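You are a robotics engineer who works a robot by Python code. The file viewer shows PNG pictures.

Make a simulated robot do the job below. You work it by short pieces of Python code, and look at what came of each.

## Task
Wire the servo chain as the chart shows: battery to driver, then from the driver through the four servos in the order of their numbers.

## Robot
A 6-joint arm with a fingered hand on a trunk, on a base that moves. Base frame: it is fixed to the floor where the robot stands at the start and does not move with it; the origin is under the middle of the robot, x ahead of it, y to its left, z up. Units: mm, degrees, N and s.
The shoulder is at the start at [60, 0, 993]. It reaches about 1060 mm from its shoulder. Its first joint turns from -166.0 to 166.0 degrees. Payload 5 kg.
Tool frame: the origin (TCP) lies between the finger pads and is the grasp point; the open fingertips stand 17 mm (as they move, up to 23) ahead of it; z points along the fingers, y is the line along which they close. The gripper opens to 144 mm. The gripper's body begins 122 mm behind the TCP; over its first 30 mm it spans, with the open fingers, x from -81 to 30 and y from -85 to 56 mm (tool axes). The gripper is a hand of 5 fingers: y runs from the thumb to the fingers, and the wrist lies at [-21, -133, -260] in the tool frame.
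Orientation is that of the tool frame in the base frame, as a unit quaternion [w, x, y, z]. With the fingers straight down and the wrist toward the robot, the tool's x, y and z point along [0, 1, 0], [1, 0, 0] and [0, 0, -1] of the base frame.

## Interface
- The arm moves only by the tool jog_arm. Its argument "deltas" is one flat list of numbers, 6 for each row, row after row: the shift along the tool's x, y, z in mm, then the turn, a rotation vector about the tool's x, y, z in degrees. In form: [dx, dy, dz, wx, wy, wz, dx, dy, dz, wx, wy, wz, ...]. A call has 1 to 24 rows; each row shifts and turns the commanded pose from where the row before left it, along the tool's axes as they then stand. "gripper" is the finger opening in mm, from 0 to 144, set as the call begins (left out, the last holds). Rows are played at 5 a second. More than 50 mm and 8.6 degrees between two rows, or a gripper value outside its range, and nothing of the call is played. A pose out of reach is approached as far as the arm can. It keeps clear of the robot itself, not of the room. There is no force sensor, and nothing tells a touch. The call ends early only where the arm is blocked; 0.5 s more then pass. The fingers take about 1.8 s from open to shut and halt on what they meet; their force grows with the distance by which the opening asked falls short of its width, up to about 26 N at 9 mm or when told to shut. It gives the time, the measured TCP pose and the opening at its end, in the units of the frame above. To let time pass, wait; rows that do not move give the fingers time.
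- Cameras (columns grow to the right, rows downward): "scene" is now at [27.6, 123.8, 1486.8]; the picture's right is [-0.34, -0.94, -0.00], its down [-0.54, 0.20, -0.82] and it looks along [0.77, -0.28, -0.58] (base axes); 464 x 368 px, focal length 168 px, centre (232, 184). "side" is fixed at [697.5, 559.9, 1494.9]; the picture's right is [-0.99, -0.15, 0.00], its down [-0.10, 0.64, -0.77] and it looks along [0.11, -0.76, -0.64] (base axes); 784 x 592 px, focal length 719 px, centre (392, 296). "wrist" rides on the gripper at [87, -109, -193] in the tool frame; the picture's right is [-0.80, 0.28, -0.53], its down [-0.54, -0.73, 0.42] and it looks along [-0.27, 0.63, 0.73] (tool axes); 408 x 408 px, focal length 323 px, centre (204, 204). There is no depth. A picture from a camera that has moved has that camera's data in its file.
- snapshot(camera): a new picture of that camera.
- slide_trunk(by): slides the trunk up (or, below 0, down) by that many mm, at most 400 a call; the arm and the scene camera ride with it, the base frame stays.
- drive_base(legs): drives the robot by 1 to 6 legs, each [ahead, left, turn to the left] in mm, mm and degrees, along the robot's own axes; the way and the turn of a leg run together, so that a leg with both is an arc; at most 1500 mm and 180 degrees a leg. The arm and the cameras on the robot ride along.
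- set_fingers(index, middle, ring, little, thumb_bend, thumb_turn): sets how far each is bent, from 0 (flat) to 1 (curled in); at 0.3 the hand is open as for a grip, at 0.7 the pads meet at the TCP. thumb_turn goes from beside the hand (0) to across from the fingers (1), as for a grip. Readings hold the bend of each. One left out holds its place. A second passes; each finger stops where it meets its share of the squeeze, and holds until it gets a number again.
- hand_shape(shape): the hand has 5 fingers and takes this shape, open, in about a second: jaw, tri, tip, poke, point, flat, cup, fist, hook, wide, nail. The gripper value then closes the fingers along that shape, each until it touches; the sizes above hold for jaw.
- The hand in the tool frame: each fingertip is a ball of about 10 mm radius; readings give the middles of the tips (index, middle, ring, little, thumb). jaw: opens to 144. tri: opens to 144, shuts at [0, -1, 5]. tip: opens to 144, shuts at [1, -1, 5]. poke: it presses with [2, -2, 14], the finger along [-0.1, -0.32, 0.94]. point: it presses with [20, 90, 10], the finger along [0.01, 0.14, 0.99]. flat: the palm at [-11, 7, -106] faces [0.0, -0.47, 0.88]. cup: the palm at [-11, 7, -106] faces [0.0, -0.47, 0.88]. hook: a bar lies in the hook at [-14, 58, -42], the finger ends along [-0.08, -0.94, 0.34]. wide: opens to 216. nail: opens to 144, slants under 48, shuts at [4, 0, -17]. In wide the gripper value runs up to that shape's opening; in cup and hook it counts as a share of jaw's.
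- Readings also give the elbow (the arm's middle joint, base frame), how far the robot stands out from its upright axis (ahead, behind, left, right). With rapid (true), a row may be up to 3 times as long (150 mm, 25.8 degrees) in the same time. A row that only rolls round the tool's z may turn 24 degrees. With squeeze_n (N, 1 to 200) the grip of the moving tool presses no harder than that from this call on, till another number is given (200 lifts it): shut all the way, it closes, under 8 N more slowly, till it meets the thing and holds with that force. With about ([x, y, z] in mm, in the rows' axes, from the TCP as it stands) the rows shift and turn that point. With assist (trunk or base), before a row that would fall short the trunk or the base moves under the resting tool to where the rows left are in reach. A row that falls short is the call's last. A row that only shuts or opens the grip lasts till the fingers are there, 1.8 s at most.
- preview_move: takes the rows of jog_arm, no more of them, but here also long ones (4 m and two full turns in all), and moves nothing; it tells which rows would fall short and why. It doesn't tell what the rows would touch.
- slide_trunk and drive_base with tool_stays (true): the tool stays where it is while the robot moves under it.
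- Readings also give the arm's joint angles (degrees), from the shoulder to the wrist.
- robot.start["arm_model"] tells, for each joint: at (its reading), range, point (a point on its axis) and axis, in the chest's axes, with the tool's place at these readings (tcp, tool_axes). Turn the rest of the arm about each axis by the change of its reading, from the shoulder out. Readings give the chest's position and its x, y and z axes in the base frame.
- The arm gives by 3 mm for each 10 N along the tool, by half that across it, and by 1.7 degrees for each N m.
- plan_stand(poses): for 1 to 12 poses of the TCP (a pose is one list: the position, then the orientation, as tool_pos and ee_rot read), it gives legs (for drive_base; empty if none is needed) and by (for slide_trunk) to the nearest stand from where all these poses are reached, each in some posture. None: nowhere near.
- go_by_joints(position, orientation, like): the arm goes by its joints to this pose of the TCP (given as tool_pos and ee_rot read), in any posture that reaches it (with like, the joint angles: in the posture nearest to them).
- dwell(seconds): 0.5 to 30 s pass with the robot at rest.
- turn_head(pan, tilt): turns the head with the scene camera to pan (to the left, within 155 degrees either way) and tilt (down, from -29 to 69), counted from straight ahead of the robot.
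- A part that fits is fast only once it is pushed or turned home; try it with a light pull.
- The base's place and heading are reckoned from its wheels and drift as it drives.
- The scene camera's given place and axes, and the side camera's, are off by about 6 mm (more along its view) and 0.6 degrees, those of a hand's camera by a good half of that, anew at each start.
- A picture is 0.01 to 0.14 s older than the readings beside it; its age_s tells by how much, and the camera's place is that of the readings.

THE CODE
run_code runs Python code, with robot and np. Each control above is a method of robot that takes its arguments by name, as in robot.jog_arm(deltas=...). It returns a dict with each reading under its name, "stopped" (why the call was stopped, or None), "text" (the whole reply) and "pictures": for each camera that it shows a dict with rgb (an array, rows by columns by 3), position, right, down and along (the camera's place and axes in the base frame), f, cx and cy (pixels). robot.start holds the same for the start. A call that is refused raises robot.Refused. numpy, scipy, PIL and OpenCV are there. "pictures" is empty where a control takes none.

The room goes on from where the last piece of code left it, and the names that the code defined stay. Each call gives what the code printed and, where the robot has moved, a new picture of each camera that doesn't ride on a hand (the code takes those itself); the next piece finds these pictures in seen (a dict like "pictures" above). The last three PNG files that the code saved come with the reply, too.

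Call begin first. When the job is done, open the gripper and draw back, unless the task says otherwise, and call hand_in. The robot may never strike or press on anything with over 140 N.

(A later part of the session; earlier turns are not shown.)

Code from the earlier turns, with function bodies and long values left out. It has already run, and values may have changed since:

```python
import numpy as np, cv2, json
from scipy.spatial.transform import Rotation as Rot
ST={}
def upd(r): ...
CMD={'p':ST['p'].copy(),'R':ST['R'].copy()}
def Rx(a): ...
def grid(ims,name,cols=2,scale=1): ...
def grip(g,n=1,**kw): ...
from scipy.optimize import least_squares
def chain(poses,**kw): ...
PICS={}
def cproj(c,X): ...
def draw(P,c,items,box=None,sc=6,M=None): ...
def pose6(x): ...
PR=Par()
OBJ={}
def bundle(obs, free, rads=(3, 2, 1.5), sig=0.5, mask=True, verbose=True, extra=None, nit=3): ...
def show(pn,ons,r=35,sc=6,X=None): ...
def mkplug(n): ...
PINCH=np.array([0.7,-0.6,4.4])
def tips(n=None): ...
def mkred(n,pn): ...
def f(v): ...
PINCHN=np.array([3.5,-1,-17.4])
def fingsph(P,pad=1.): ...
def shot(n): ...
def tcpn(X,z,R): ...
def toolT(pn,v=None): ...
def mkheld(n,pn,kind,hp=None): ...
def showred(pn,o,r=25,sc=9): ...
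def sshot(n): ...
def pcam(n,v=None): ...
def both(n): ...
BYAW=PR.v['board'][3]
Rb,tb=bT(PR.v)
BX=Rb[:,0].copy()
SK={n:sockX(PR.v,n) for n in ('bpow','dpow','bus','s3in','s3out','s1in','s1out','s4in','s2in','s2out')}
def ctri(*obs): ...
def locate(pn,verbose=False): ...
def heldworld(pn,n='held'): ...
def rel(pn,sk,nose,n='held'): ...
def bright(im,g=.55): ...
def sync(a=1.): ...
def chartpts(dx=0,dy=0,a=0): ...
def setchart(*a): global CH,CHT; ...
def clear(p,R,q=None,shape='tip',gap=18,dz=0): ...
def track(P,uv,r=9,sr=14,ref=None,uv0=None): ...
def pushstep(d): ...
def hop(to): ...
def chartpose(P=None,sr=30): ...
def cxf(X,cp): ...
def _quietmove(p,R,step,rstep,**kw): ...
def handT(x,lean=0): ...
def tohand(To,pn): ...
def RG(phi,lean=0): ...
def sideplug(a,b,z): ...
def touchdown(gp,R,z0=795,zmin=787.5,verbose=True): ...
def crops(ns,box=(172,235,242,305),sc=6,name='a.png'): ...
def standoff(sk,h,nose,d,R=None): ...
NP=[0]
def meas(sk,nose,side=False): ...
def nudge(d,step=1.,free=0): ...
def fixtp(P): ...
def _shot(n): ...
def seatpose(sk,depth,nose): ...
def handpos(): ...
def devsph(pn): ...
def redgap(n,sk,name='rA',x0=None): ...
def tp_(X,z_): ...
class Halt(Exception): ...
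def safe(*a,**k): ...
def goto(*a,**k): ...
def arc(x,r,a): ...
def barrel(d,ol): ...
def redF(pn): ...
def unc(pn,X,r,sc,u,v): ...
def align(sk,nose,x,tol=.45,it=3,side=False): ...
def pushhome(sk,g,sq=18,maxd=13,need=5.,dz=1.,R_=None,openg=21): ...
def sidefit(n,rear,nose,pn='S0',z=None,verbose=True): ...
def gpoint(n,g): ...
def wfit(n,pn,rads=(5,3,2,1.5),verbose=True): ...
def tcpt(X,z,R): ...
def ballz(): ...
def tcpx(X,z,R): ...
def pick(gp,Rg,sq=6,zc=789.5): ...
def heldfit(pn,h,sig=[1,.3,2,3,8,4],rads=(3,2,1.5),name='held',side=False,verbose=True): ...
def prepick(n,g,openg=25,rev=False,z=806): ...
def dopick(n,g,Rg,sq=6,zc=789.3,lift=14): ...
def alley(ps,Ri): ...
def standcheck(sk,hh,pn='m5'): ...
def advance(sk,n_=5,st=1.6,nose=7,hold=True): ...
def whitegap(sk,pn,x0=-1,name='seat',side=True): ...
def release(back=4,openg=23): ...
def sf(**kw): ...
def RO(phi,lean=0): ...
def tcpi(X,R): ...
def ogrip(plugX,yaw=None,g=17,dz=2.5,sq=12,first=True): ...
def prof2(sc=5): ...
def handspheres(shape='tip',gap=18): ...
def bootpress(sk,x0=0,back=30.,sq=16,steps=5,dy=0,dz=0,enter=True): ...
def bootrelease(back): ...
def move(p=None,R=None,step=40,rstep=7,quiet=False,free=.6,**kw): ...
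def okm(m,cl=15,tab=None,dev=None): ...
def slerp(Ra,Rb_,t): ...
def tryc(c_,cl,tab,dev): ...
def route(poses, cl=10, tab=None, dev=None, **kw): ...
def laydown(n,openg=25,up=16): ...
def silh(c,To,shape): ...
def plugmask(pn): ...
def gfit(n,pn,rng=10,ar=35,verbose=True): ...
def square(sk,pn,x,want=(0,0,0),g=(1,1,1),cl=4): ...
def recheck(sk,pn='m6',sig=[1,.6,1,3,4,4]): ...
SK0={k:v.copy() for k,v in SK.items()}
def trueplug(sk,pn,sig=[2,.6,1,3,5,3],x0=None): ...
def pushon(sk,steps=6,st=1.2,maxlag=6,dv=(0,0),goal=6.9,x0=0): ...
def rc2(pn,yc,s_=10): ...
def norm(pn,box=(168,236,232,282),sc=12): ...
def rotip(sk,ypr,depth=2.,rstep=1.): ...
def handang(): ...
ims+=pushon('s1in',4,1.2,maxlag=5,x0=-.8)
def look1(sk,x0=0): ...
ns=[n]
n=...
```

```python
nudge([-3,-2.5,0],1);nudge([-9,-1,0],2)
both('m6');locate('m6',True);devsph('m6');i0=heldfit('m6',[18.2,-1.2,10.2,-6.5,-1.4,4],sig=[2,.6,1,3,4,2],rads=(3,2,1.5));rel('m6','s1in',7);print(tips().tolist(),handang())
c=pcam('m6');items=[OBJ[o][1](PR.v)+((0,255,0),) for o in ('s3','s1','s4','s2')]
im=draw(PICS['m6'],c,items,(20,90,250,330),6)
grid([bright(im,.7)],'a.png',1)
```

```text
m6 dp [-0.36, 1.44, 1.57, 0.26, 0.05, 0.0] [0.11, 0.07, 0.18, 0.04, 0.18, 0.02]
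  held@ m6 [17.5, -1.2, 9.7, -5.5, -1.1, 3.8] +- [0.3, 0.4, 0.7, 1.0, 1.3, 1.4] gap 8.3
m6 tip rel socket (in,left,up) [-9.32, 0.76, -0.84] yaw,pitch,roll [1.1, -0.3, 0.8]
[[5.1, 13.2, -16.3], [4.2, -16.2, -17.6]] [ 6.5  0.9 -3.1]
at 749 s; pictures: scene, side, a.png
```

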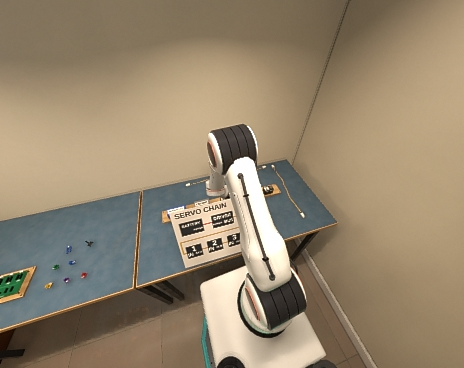

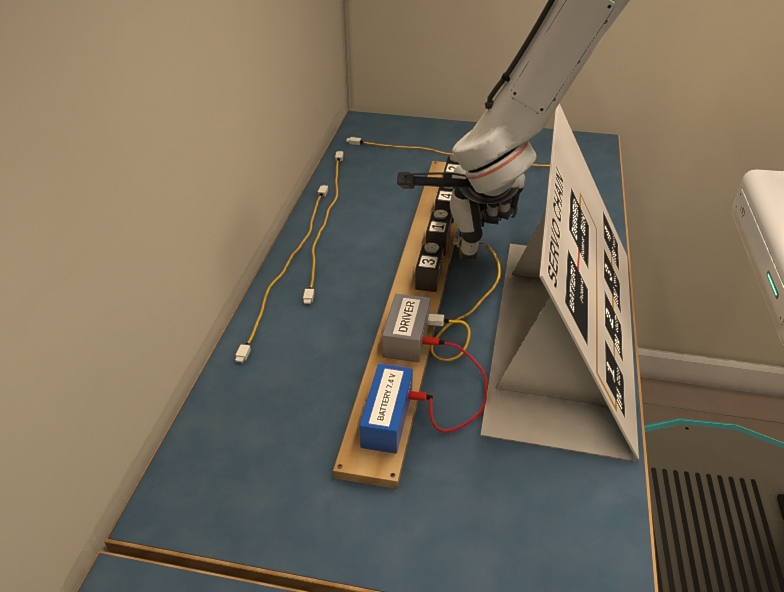

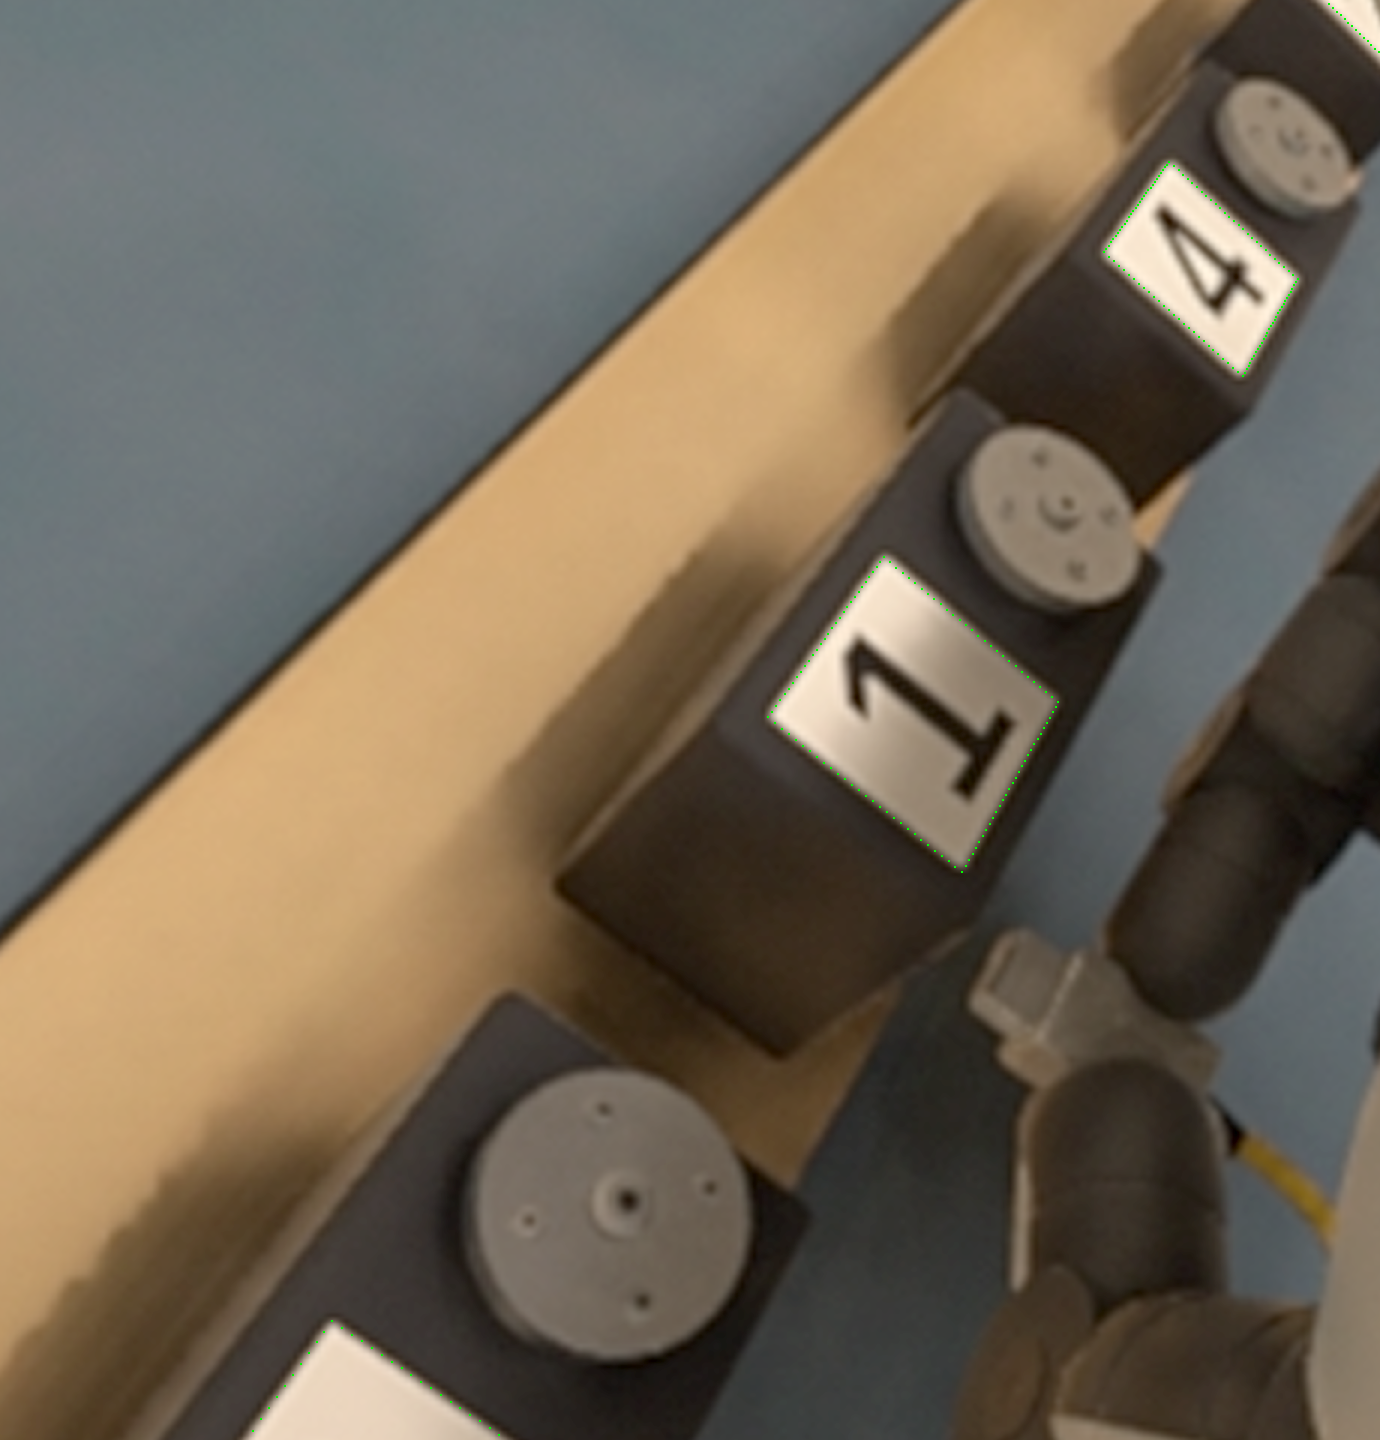

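```python
def aim(sk,x,y,z,tol=.3,it=5,quiet=False):
    for i in range(it+1):
        NP[0]+=1;n='k%d'%NP[0];shot(n);locate(n);R,t=heldworld(n);d=Rb.T@(t+R[:,0]*7-SK[sk]);e=np.array([x,y,z])-d
        if (abs(e[1])<tol and abs(e[2])<tol and abs(e[0])<1.) or i==it: break
        nudge(e*(1 if np.linalg.norm(e)>2 else .85),3)
    if not quiet: print('aim',np.round(d,2),'tries',i,'lag',np.round(Rb.T@(ST['p']-CMD['p']),1))
    return d
def poke(sk,y,z,steps=6,st=1.2,maxlag=4):
    # push in, correcting height and side by what the hand reads
    x0=0;ns=[]
    lag0=Rb.T@(ST['p']-CMD['p']);cy=cz=0
    for i in range(steps):
        nudge([st,cy,cz],1);n,h,d=look1(sk,x0);x0=PR.v['h2'][0]-PR.v['held'][0]-.2;ns.append(n)
        cy,cz=(.6*(y-h[1]),.6*(z-h[2])) if h[0]<1.5 else (0,0)
        if -(Rb.T@(ST['p']-CMD['p']))[0]>maxlag: break
    return ns
aim('s1in',-4,0,1.4,tol=.5);aim('s1in',-1,0,1.4)
ns=poke('s1in',0,1.4,7);grid([norm(n,sc=8) for n in ns],'a.png',3)
```

```text
aim [-4.6  0.1  1.4] tries 1 lag [ 0.  -0.  -0.4]
aim [-1.3 -0.   1.5] tries 1 lag [-0.8 -0.4 -0.1]
k126 hand [ 0.3 -0.2  2. ]  tip [0.2, 0.3, 1.0] ang [1.1, 0.6, 0.7] give -0.1 lag [-1.2, -0.8, 1.0] gap 6.6
k127 hand [ 1.5 -0.   1.5]  tip [1.5, 0.4, 0.6] ang [0.6, 1.0, -2.1] give 0.1 lag [-0.9, -1.4, -0.2] gap 6.6
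k128 hand [1.7 0.2 1.7]  tip [1.6, 0.6, 0.9] ang [1.1, -0.0, -0.7] give -0.1 lag [-1.6, -1.2, 0.2] gap 6.6
k129 hand [ 2.8 -0.1  1.5]  tip [2.4, 0.5, 0.4] ang [1.2, 0.9, -1.7] give -0.3 lag [-2.3, -1.4, 0.5] gap 6.5
k130 hand [ 3.1 -0.4  1. ]  tip [2.6, 0.1, -0.0] ang [1.1, 0.5, -1.2] give -0.4 lag [-3.3, -1.5, 0.2] gap 7.0
k131 hand [ 3.4 -0.6  1.1]  tip [2.8, 0.1, -0.2] ang [1.3, 1.5, -1.9] give -0.5 lag [-3.2, -2.0, -1.2] gap 7.0
k132 hand [ 4.4 -0.4  1.2]  tip [3.1, 0.2, -0.1] ang [1.1, 2.0, -1.3] give -1.2 lag [-3.2, -0.5, -0.5] gap 7.0
at 755 s; pictures: scene, side, a.png
```

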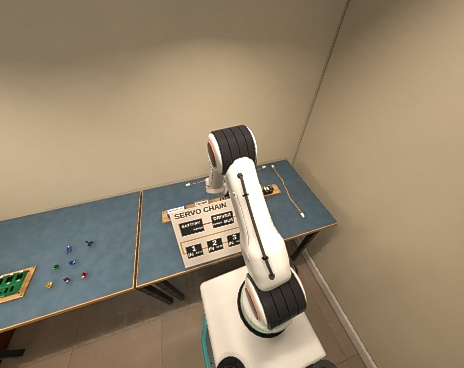

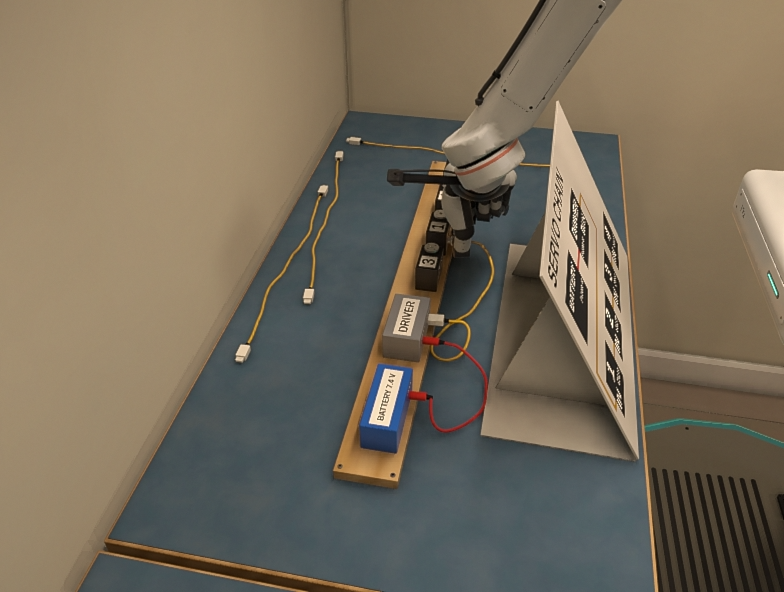

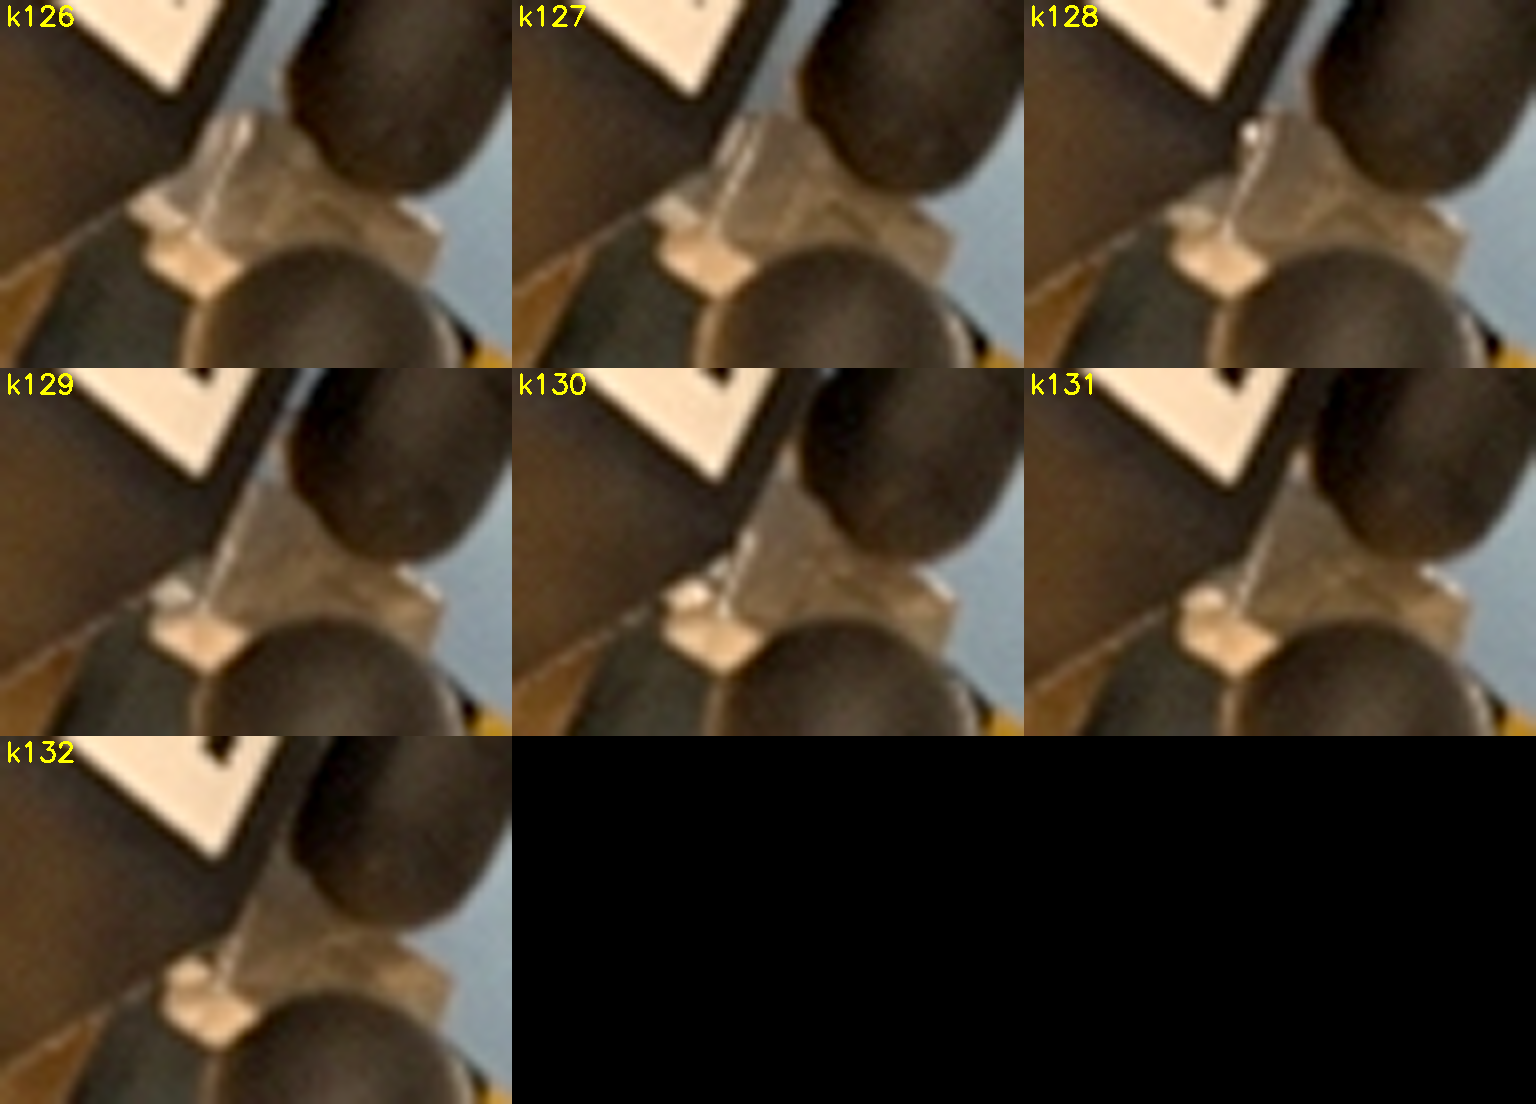

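```python
x0=-1.3;ns=[]
for i in range(4):
    nudge([1.2,0,.3 if i<2 else 0],1);n,h,d=look1('s1in',x0);x0=PR.v['h2'][0]-PR.v['held'][0]-.2;ns.append(n)
    if -(Rb.T@(ST['p']-CMD['p']))[0]>6: break
print(tips().tolist())
grid([norm(n,sc=8) for n in ns]+[bright(show(n,['h2@'+n],28,9),.6) for n in ns[-1:]],'a.png',3)
```

```text
k133 hand [ 5.7 -0.3  1.1]  tip [3.7, -0.0, 0.2] ang [-0.1, -0.0, -0.2] give -1.9 lag [-4.4, -0.8, -0.3] gap 7.0
k134 hand [ 6.3 -0.2  1.5]  tip [4.6, -0.6, 1.8] ang [0.4, -2.1, 0.9] give -1.7 lag [-5.1, -0.8, -0.2] gap 7.0
k135 hand [ 6.9 -0.3  1.2]  tip [5.3, -0.5, 1.3] ang [0.9, -0.5, 0.5] give -1.6 lag [-4.2, -0.6, -1.1] gap 7.0
k136 hand [ 7.1 -0.4  1.3]  tip [5.6, -0.7, 1.6] ang [1.2, 0.3, 1.2] give -1.5 lag [-5.3, -0.5, -0.9] gap 7.0
[[4.6, 12.6, -15.1], [2.7, -16.7, -17.9]]
at 757 s; pictures: scene, side, a.png
```

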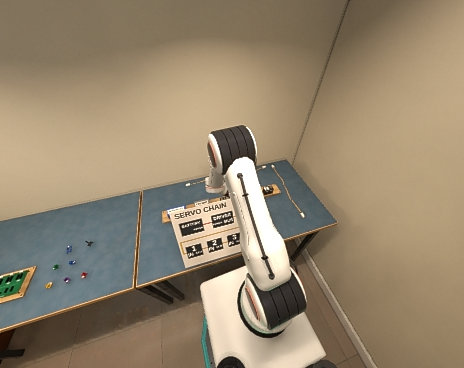

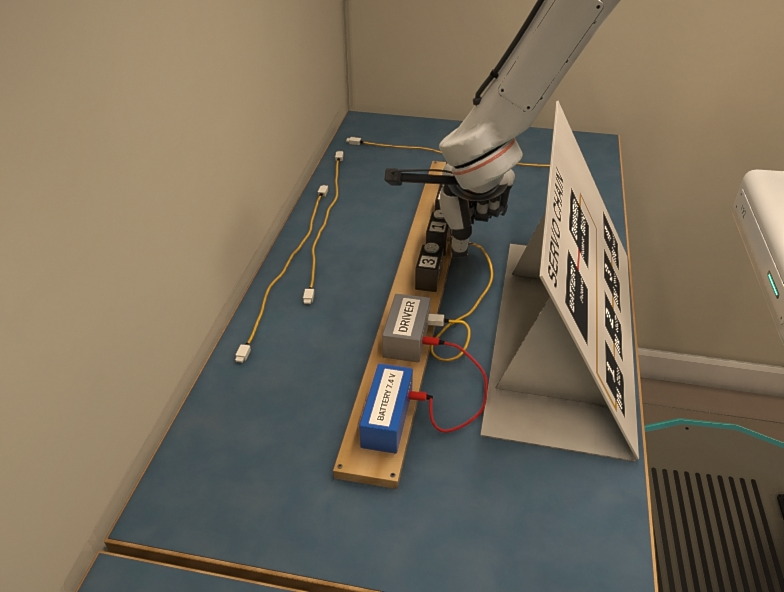

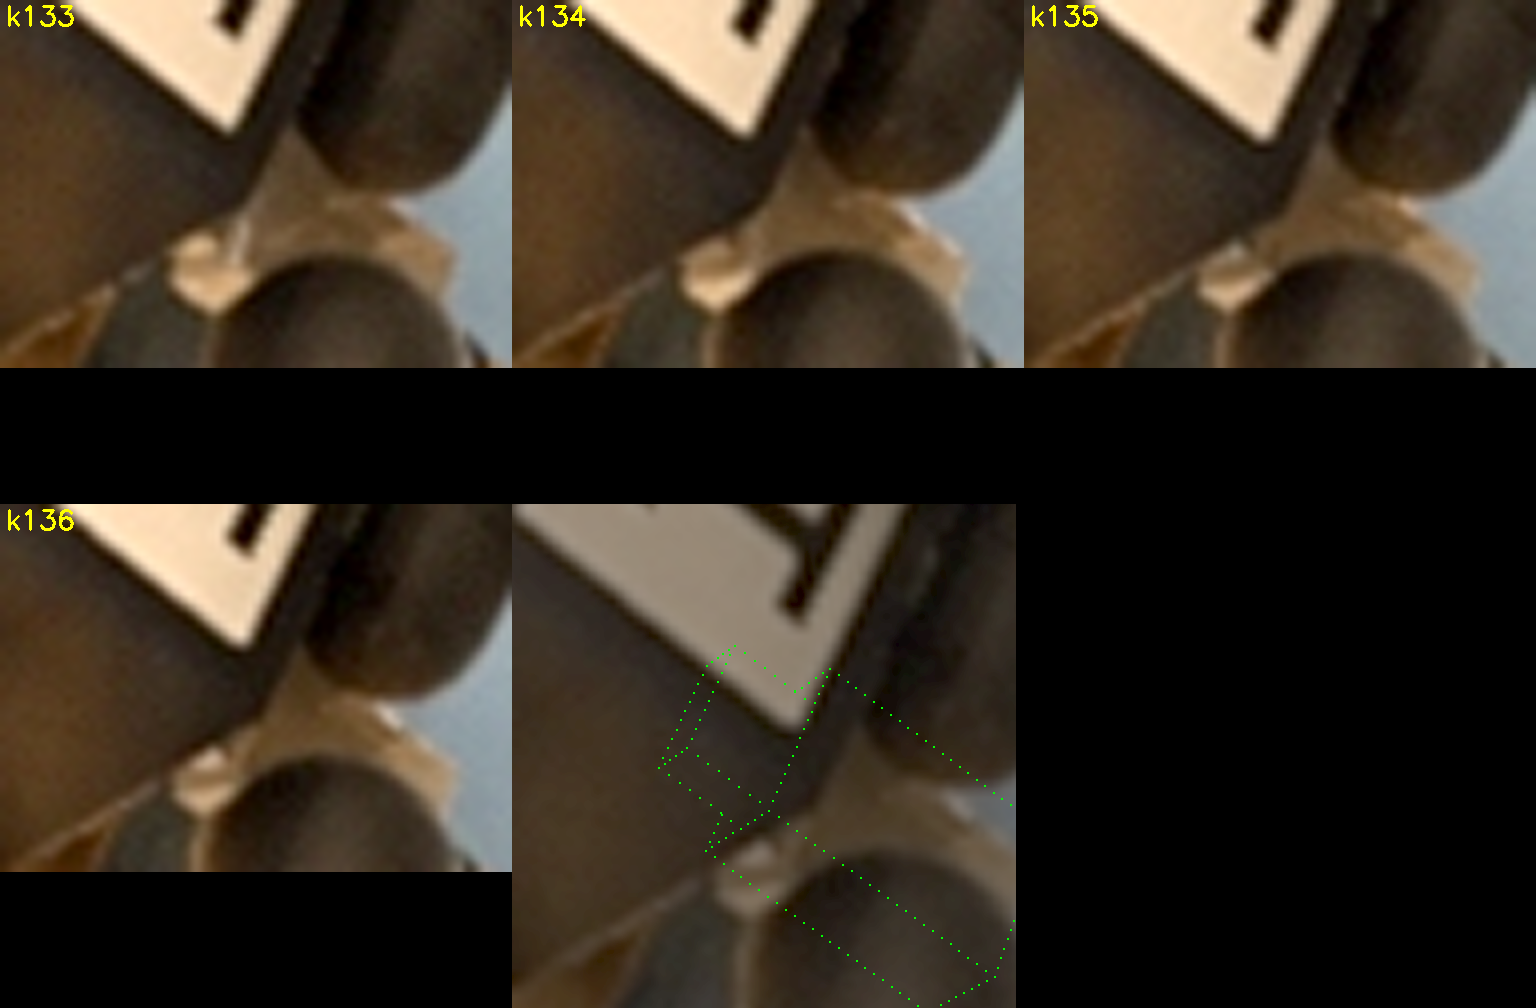

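```python
nudge([-5.5,0,0],1);n1,h,d=look1('s1in',-1.5)
grip(13,n=2);n2,h,d=look1('s1in',-1.)
grid([norm(n,sc=10) for n in (n1,n2)]+[bright(show(n,['h2@'+n],28,9),.6) for n in (n2,)],'a.png',3)
```

```text
k137 hand [ 6.4 -0.4  1.8]  tip [4.7, -0.6, 1.8] ang [0.9, -0.3, 0.9] give -1.7 lag [-1.6, -0.4, 0.0] gap 6.3
k138 hand [ 6.6 -0.1  1.8]  tip [6.3, -0.1, 1.7] ang [0.3, -1.5, 0.1] give -0.4 lag [-1.1, -0.4, -0.1] gap 11.8
at 760 s; pictures: scene, side, a.png
```

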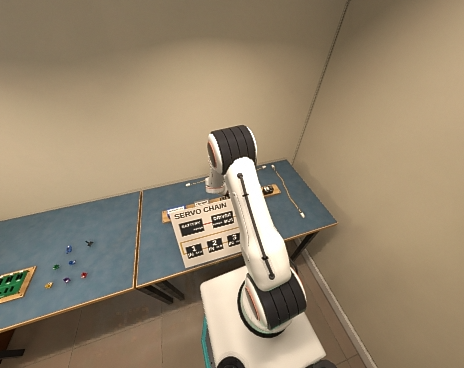

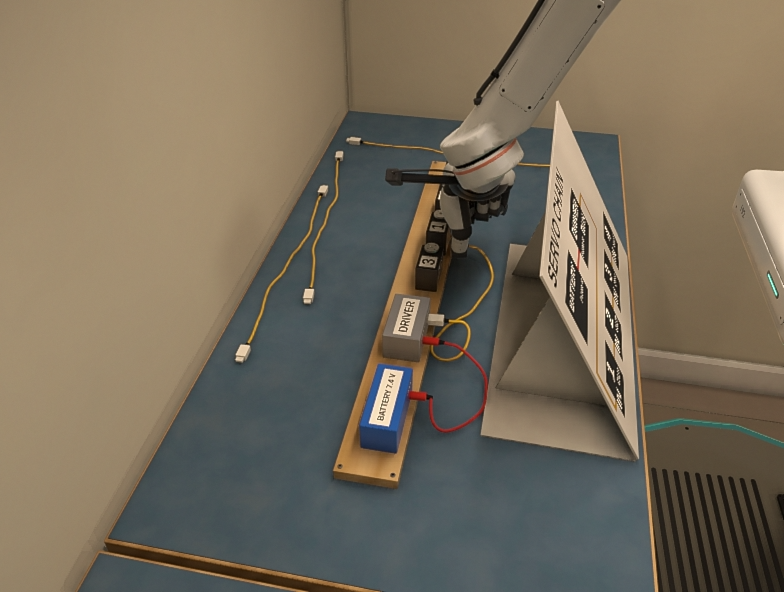

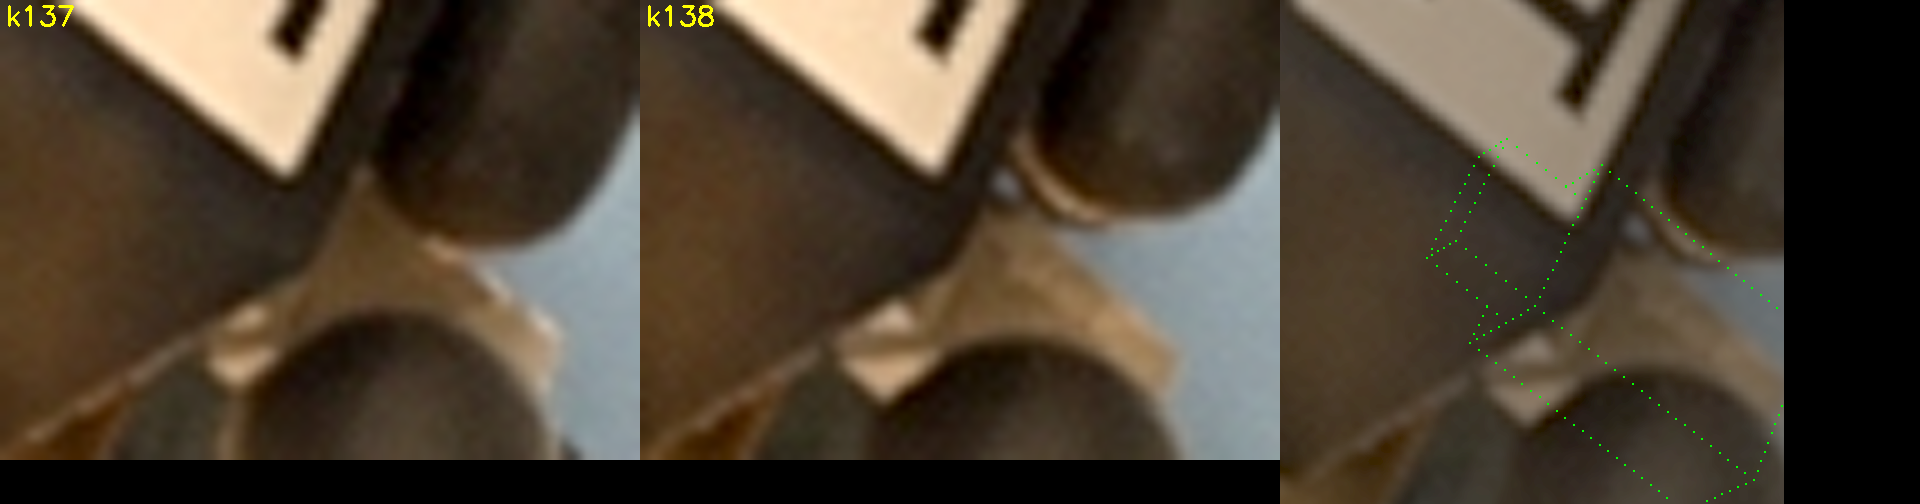

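```python
both('m8');locate('m8');devsph('m8')
ims=[]
def ov(pn,on,box=(168,226,242,296),sc=11):
    c=pcam(pn);P=dict(PICS[pn]);im=P['rgb'].astype(np.float32);s=im[box[1]:box[3],box[0]:box[2]];lo,hi=np.percentile(s,1),np.percentile(s,88)
    P['rgb']=(np.clip((im-lo)/(hi*1.25-lo),0,1)**.8*255).astype(np.uint8)
    return draw(P,c,[OBJ[o][1](PR.v)+((0,255,0),) for o in on],box,sc)
for dz,x in ((1.2,-3),(-1.5,-4)):
    PR.add('seat',[*(SK['s1in']+Rb@[x,-.3,dz]),BYAW,0,0],[4,.3,.3,3,3,2]);mkplug('seat');ims.append(ov('m8',['seat']))
ims.append(ov('m8',[]));ims.append(bright(draw(PICS['Sm8'],pcam('Sm8'),[],(425,205,495,275),11),.6))
grid(ims,'a.png',2)
```

```text
at 760 s; pictures: a.png
```

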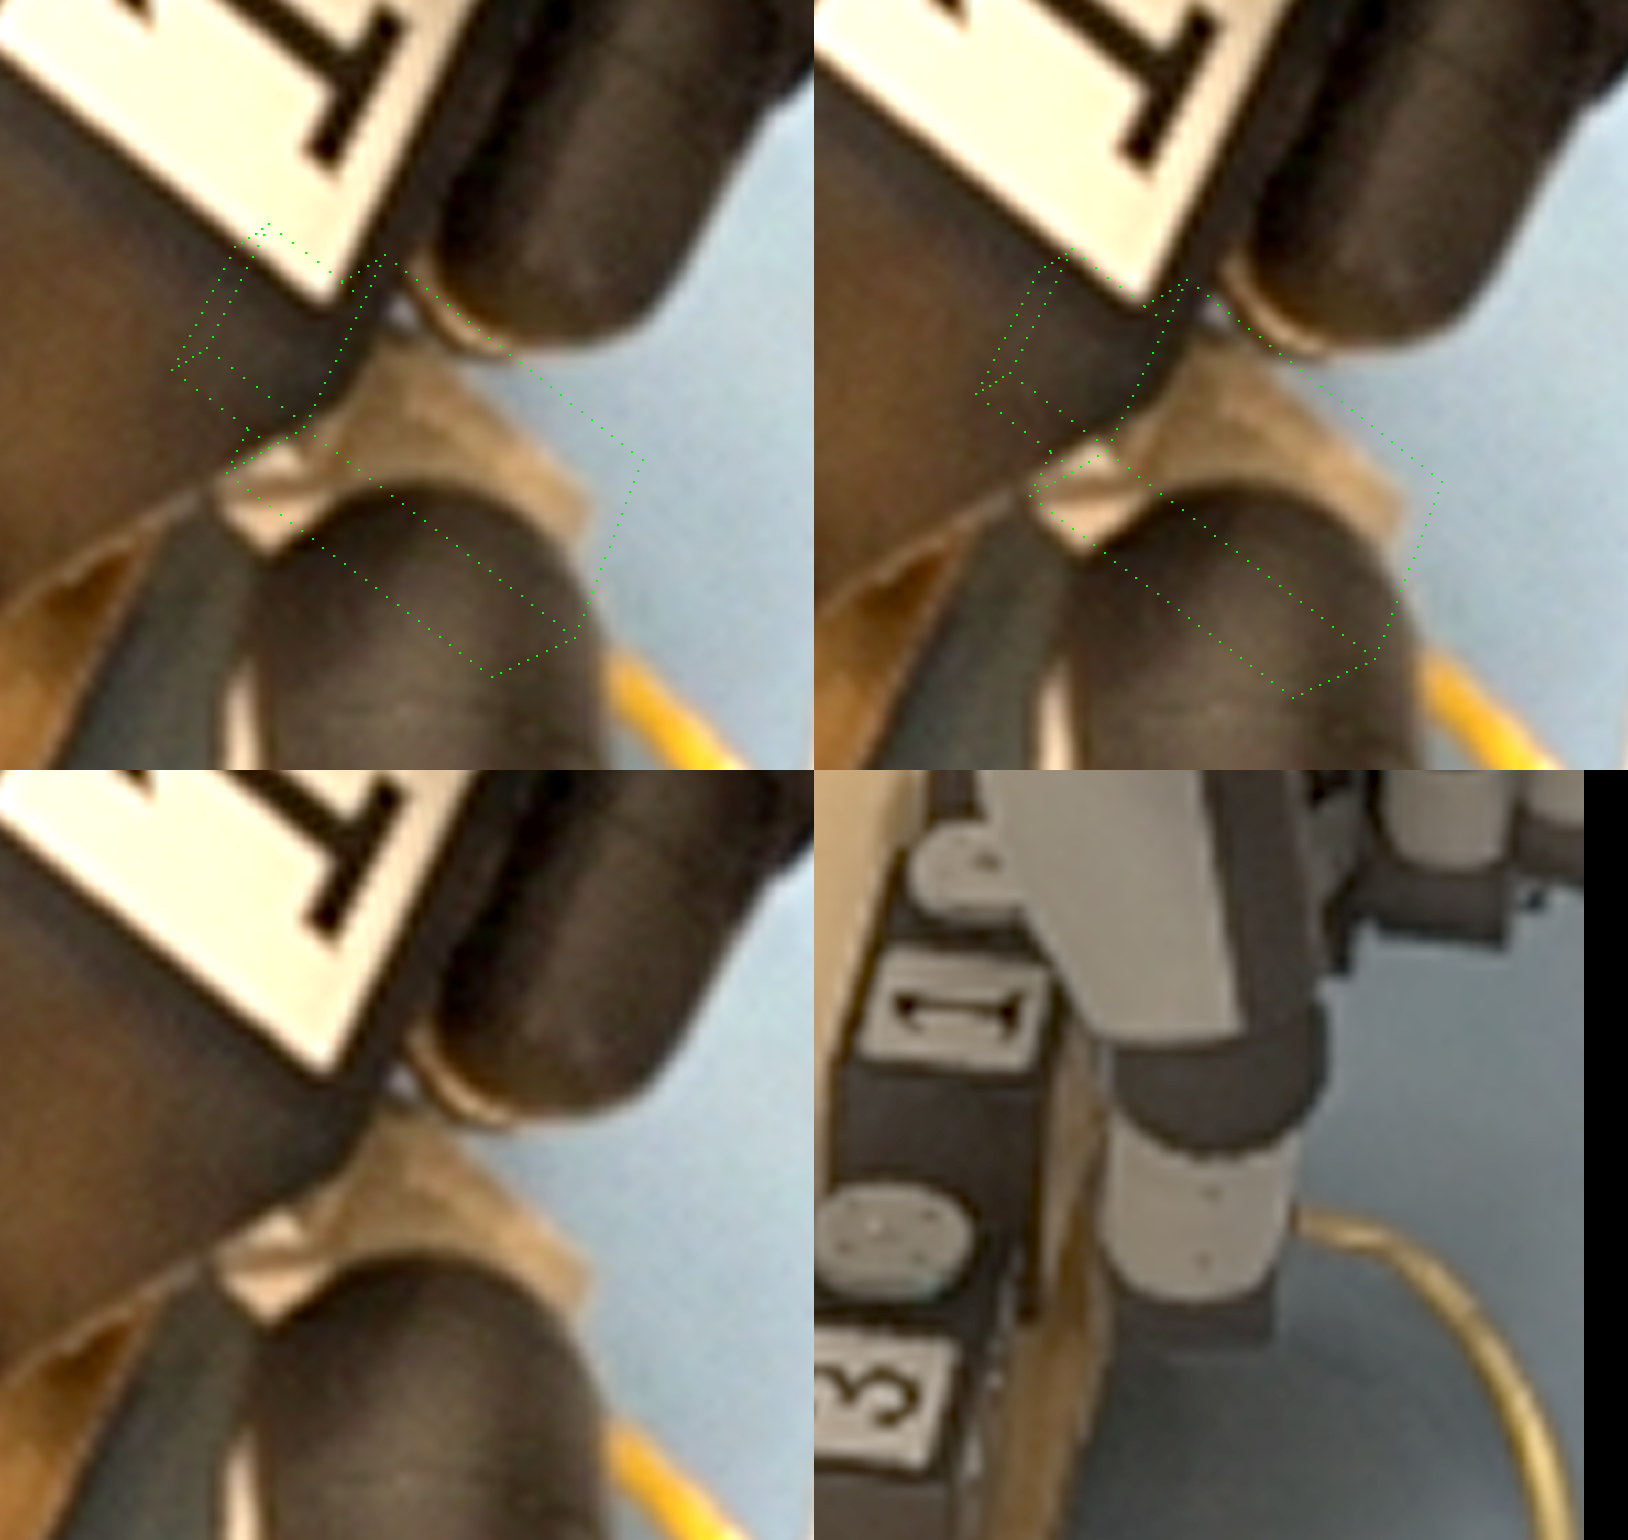

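```python
c=pcam('m8');L,W,H=PR.v['plugd'][:3]
pa,pb,pc_,pd_=np.array([221.8,271.9]),np.array([187.8,270.5]),np.array([207.1,257.8]),np.array([192.5,276.])
def linedist(p,a,b): d=(b-a)/np.linalg.norm(b-a);return (p-a)@[-d[1],d[0]]
def mkT(x):
    R=Rb@Rot.from_euler('ZYX',x[3:],degrees=True).as_matrix();return R,SK['s1in']+Rb@x[:3]-R[:,0]*7
for ytip in (-1.,0,1.):
    def f_(x):
        R,t=mkT(x);u=cproj(c,np.array([[-L,-W/2,H/2],[0,W/2,-H/2],[0,-W/2,H/2],[-L,W/2,-H/2]])@R.T+t)
        return np.r_[(u[0]-pa)/.4,(u[1]-pb)/.4,linedist(pc_,u[0],u[2])/.3,linedist(pd_,u[1],u[3])/.4,(x[1]-ytip)/.2,x[3]/3,x[5]/4]
    o=least_squares(f_,[3,0,-1,0,-8,0]);print(np.round(o.x,1),round(o.cost,1))
    R,t=mkT(o.x);th=ST['p']+ST['R']@tips()[1];print('   thumb in plug frame',np.round(R.T@(toolT('m8')[1]+toolT('m8')[0]@tips()[1]-t),1),'index',np.round(R.T@(toolT('m8')[1]+toolT('m8')[0]@tips()[0]-t),1))
```

```text
[  2.1  -1.   -1.5   0.4 -11.    3.8] 2.8
   thumb in plug frame [-9.4 19.6 11.8] index [ -4.9 -14.2  13.9]
[  2.6  -0.   -0.1   0.4 -11.2   4.8] 3.4
   thumb in plug frame [-10.2  18.7  10.3] index [ -5.7 -15.   13. ]
[  3.2   1.    1.4   0.4 -11.4   5.8] 4.2
   thumb in plug frame [-11.   17.8   8.8] index [ -6.5 -15.9  12.1]
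at 760 s; pictures: none, as the robot has not moved
```

```python
nudge([-1,0,1],1);grip(22,n=2);nudge([-4,0,10],3);nudge([-14,0,14],6,free=.6)
R=RG(BYAW);safe([(SK['s1in']+Rb@[-42,0,34]-R@PINCHN,R)],cl=3,step=8,rstep=2)
both('m8');locate('m8');devsph('m8')
def hangfit(sk,pn,init=(2.5,0,0,0,-11,0),sig=(2,.6,.6,4,5,4),rads=(4,3,2,1.5)):
    R=Rb@Rot.from_euler('ZYX',init[3:],degrees=True).as_matrix();t=SK[sk]+Rb@np.array(init[:3],float)-R[:,0]*7
    PR.add('seat',[*t,*Rot.from_matrix(R).as_euler('ZYX',degrees=True)],list(sig));mkplug('seat')
    os_=[(pn,'seat')]
    SD=bundle(os_,['seat'],rads=rads,verbose=False);R,t=pose6(PR.v['seat']);d=Rb.T@(t+R[:,0]*7-SK[sk]);a=Rot.from_matrix(Rb.T@R).as_euler('ZYX',degrees=True)
    print(' ',sk,pn,'tip',np.round(d,1).tolist(),'ang',np.round(a,1).tolist(),'+-',np.round(SD['seat'],1).tolist());return d,a
def ov2(pn,on,r=26,sc=11):
    c=pcam(pn);u=cproj(c,(pose6(PR.v[on[0]])[1]-BX*8)[None])[0].astype(int);return ov(pn,on,(u[0]-r-4,u[1]-r,u[0]+r+4,u[1]+r),sc)
d,a=hangfit('s1in','m8')
grid([ov2('m8',['seat']),ov2('Sm8',['seat'],20,14)],'a.png',2)
```

```text
at [ 701.4 -396.1  834.9] err [ 0.3 -0.   1. ] [ 0.   0.1 -0.1] gap 23.0 J [-1.2, 36.1, 0.0, 115.6, -69.6, 54.8, 125.2]
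  s1in m8 tip [2.3, 0.7, -0.2] ang [3.2, -9.4, -8.2] +- [0.3, 0.3, 0.5, 1.1, 1.9, 1.1]
at 765 s; pictures: scene, side, a.png
```

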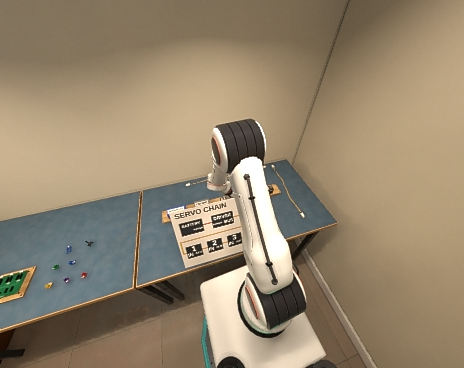

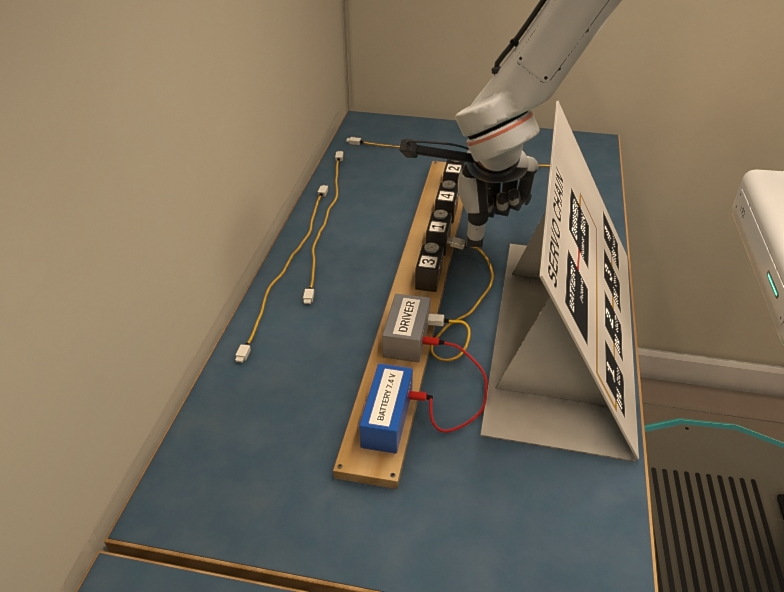

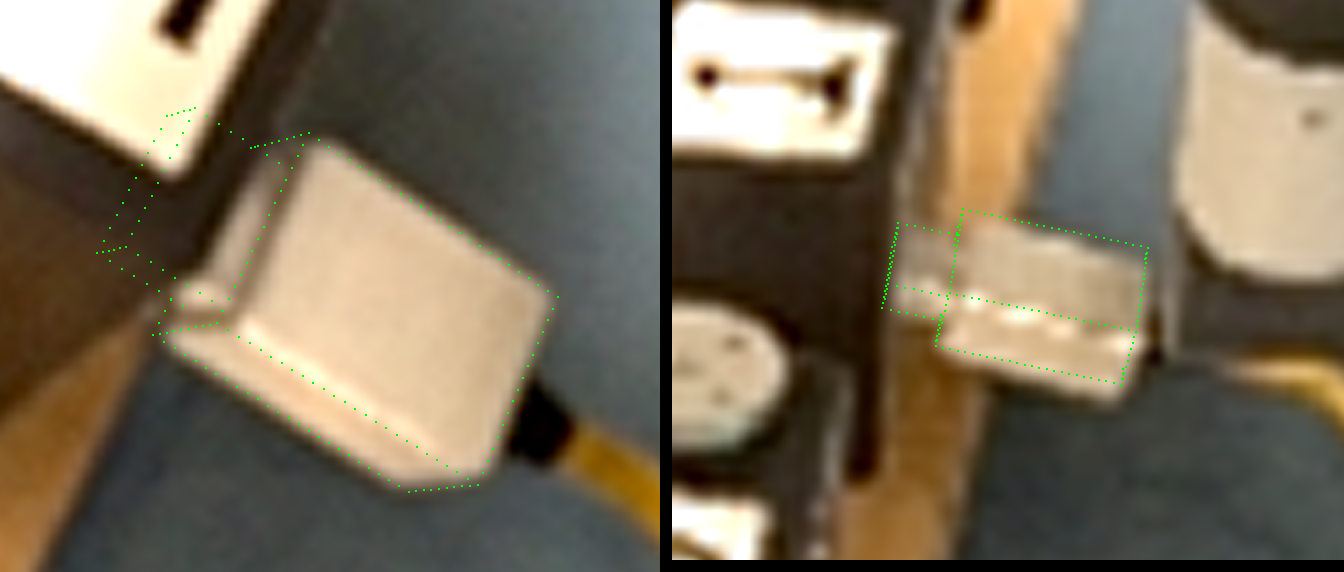

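```python
Rs,ts=pose6(PR.v['seat']);gp=ts+Rs@[-31,0,0];print(Rb.T@(gp-SK['s1in']))
move(CMD['p']+[3,0,28],step=10,quiet=True)
upd(robot.hand_shape(shape='tip'));grip(15,n=2);print(ST['r']['finger_gap'],tips().tolist())
R=RG(BYAW,2)@Rx(-4);print(np.round(Rot.from_matrix(Rb.T@R@np.diag([1.,-1,-1])).as_euler('ZYX',degrees=True),1))
p=gp-R@PINCH;print(chain([(p+[0,0,20],R),(p,R)]))
safe([(p+[0,0,20],R)],cl=4,step=8,rstep=2);move(p+[0,0,19],R,quiet=True)
both('m8');locate('m8');devsph('m8');d,a=hangfit('s1in','m8',(2,.5,-.2,3,-10,-8))
Rt,t=toolT('m8');print('pinch',Rb.T@(t+Rt@PINCH-SK['s1in']))
grid([ov2('m8',['seat'],40,8),ov2('Sm8',['seat'],25,12)],'a.png',2)
```

```text
[-35.1  -1.4  -6.4]
15.0 [[1.0, 16.7, 3.9], [-0.4, -19.5, 4.1]]
[ 0.   1.9 -3.9]
[({'chart': 28, 'dev': 23, 'table': 40, 'wall': 206, 'rwall': 426, 'jump': 3, 'err': np.float64(0.0), 'j6': 59}, array([ -3. ,  39.2,   0. , 111.6, -71.6,  61.1, 122.9])), ({'chart': 27, 'dev': 20, 'table': 20, 'wall': 206, 'rwall': 428, 'jump': 3, 'err': np.float64(0.0), 'j6': 60}, array([ -3. ,  41.9,   0. , 110.8, -72.5,  59.8, 125.4]))]
at [ 710.3 -397.2  836. ] err [-0.5  0.2  0.6] [ 0.2  0.2 -0.1] gap 15.0 J [-3.0, 39.0, 0.0, 111.5, -71.2, 61.4, 122.3]
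  s1in m8 tip [2.3, 0.7, -0.0] ang [4.4, -11.9, -1.3] +- [0.6, 0.3, 0.5, 2.0, 3.2, 1.1]
pinch [-35.1   1.1  12.6]
at 772 s; pictures: scene, side, a.png
```

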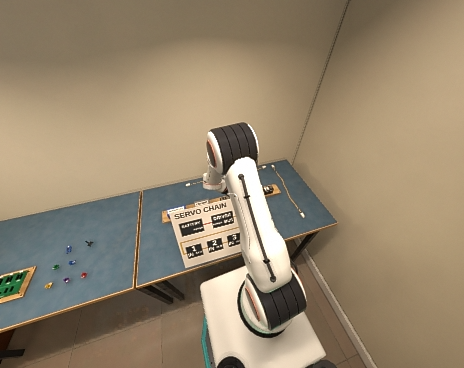

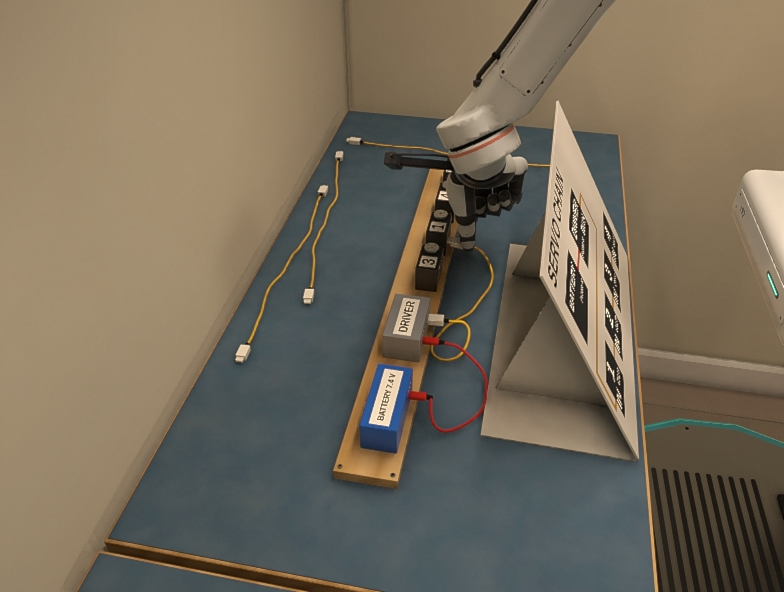

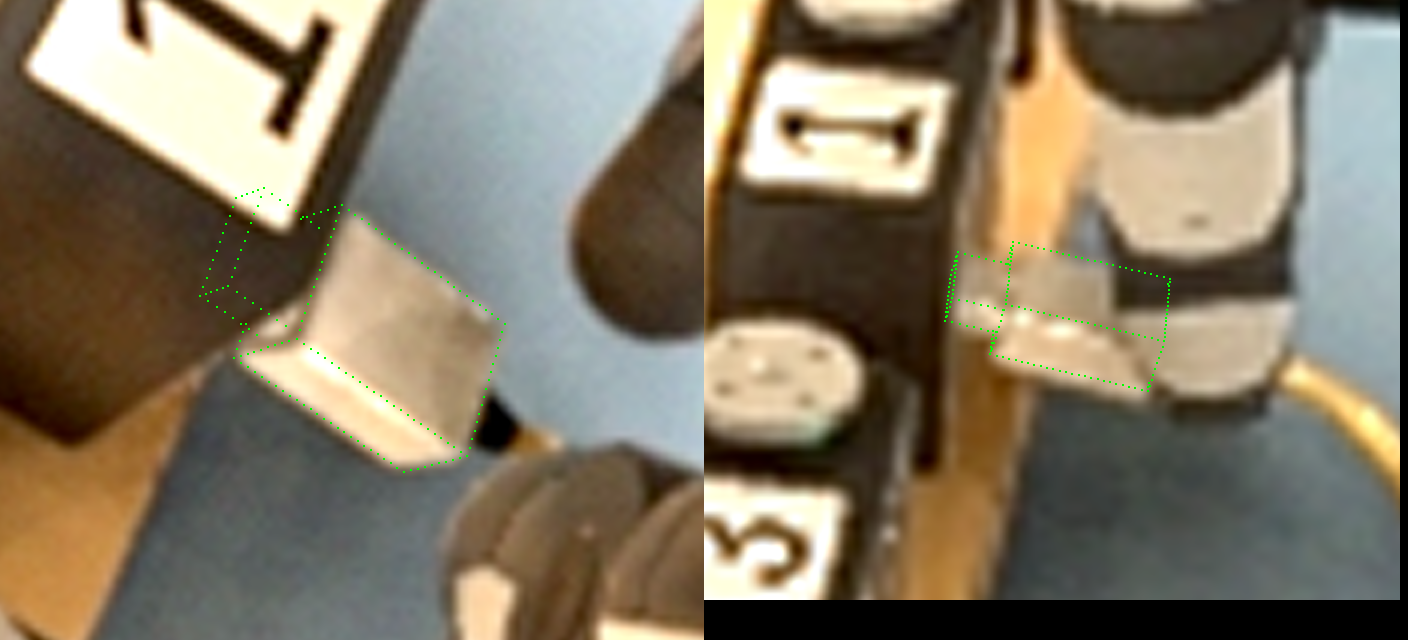

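```python
def pinchpos(sk):
    NP[0]+=1;n='k%d'%NP[0];both(n);locate(n);Rt,t=toolT(n);return n,Rb.T@(t+Rt@PINCH-SK[sk])
def pinchto(sk,tg,tol=.6,it=3,step=3):
    n,q=pinchpos(sk)
    for i in range(it):
        e=np.array(tg)-q
        if np.abs(e).max()<tol: break
        nudge(e*(1 if np.linalg.norm(e)>2 else .85),step);n,q=pinchpos(sk)
    print(' pinch',np.round(q,1));return n,q
Rs,ts=pose6(PR.v['seat']);tg=Rb.T@(ts+Rs@[-31.5,0,0]-SK['s1in']);print(tg)
move(R=RG(BYAW,2)@Rx(-2),quiet=True,rstep=1)
n,q=pinchto('s1in',[tg[0],tg[1],tg[2]+.5]);i0=ov2(n,['seat'],36,8)
grip(0,n=3,squeeze_n=8);print(ST['r']['finger_gap'],tips().tolist())
n,q=pinchpos('s1in');devsph(n);d,a=hangfit('s1in',n,(2.3,.5,0,3,-11,-2));i1=ov2(n,['seat'],36,8)
grid([i0,i1],'a.png',2)
```

```text
[-35.3  -2.2  -7.9]
 pinch [-35.6  -2.4  -7.5]
0.1 [[3.3, 9.1, 6.6], [0.3, -11.8, 5.4]]
  s1in k142 tip [3.2, 0.4, 0.3] ang [1.4, -13.9, 6.7] +- [0.7, 0.3, 0.5, 2.1, 3.0, 1.2]
at 777 s; pictures: scene, side, a.png
```

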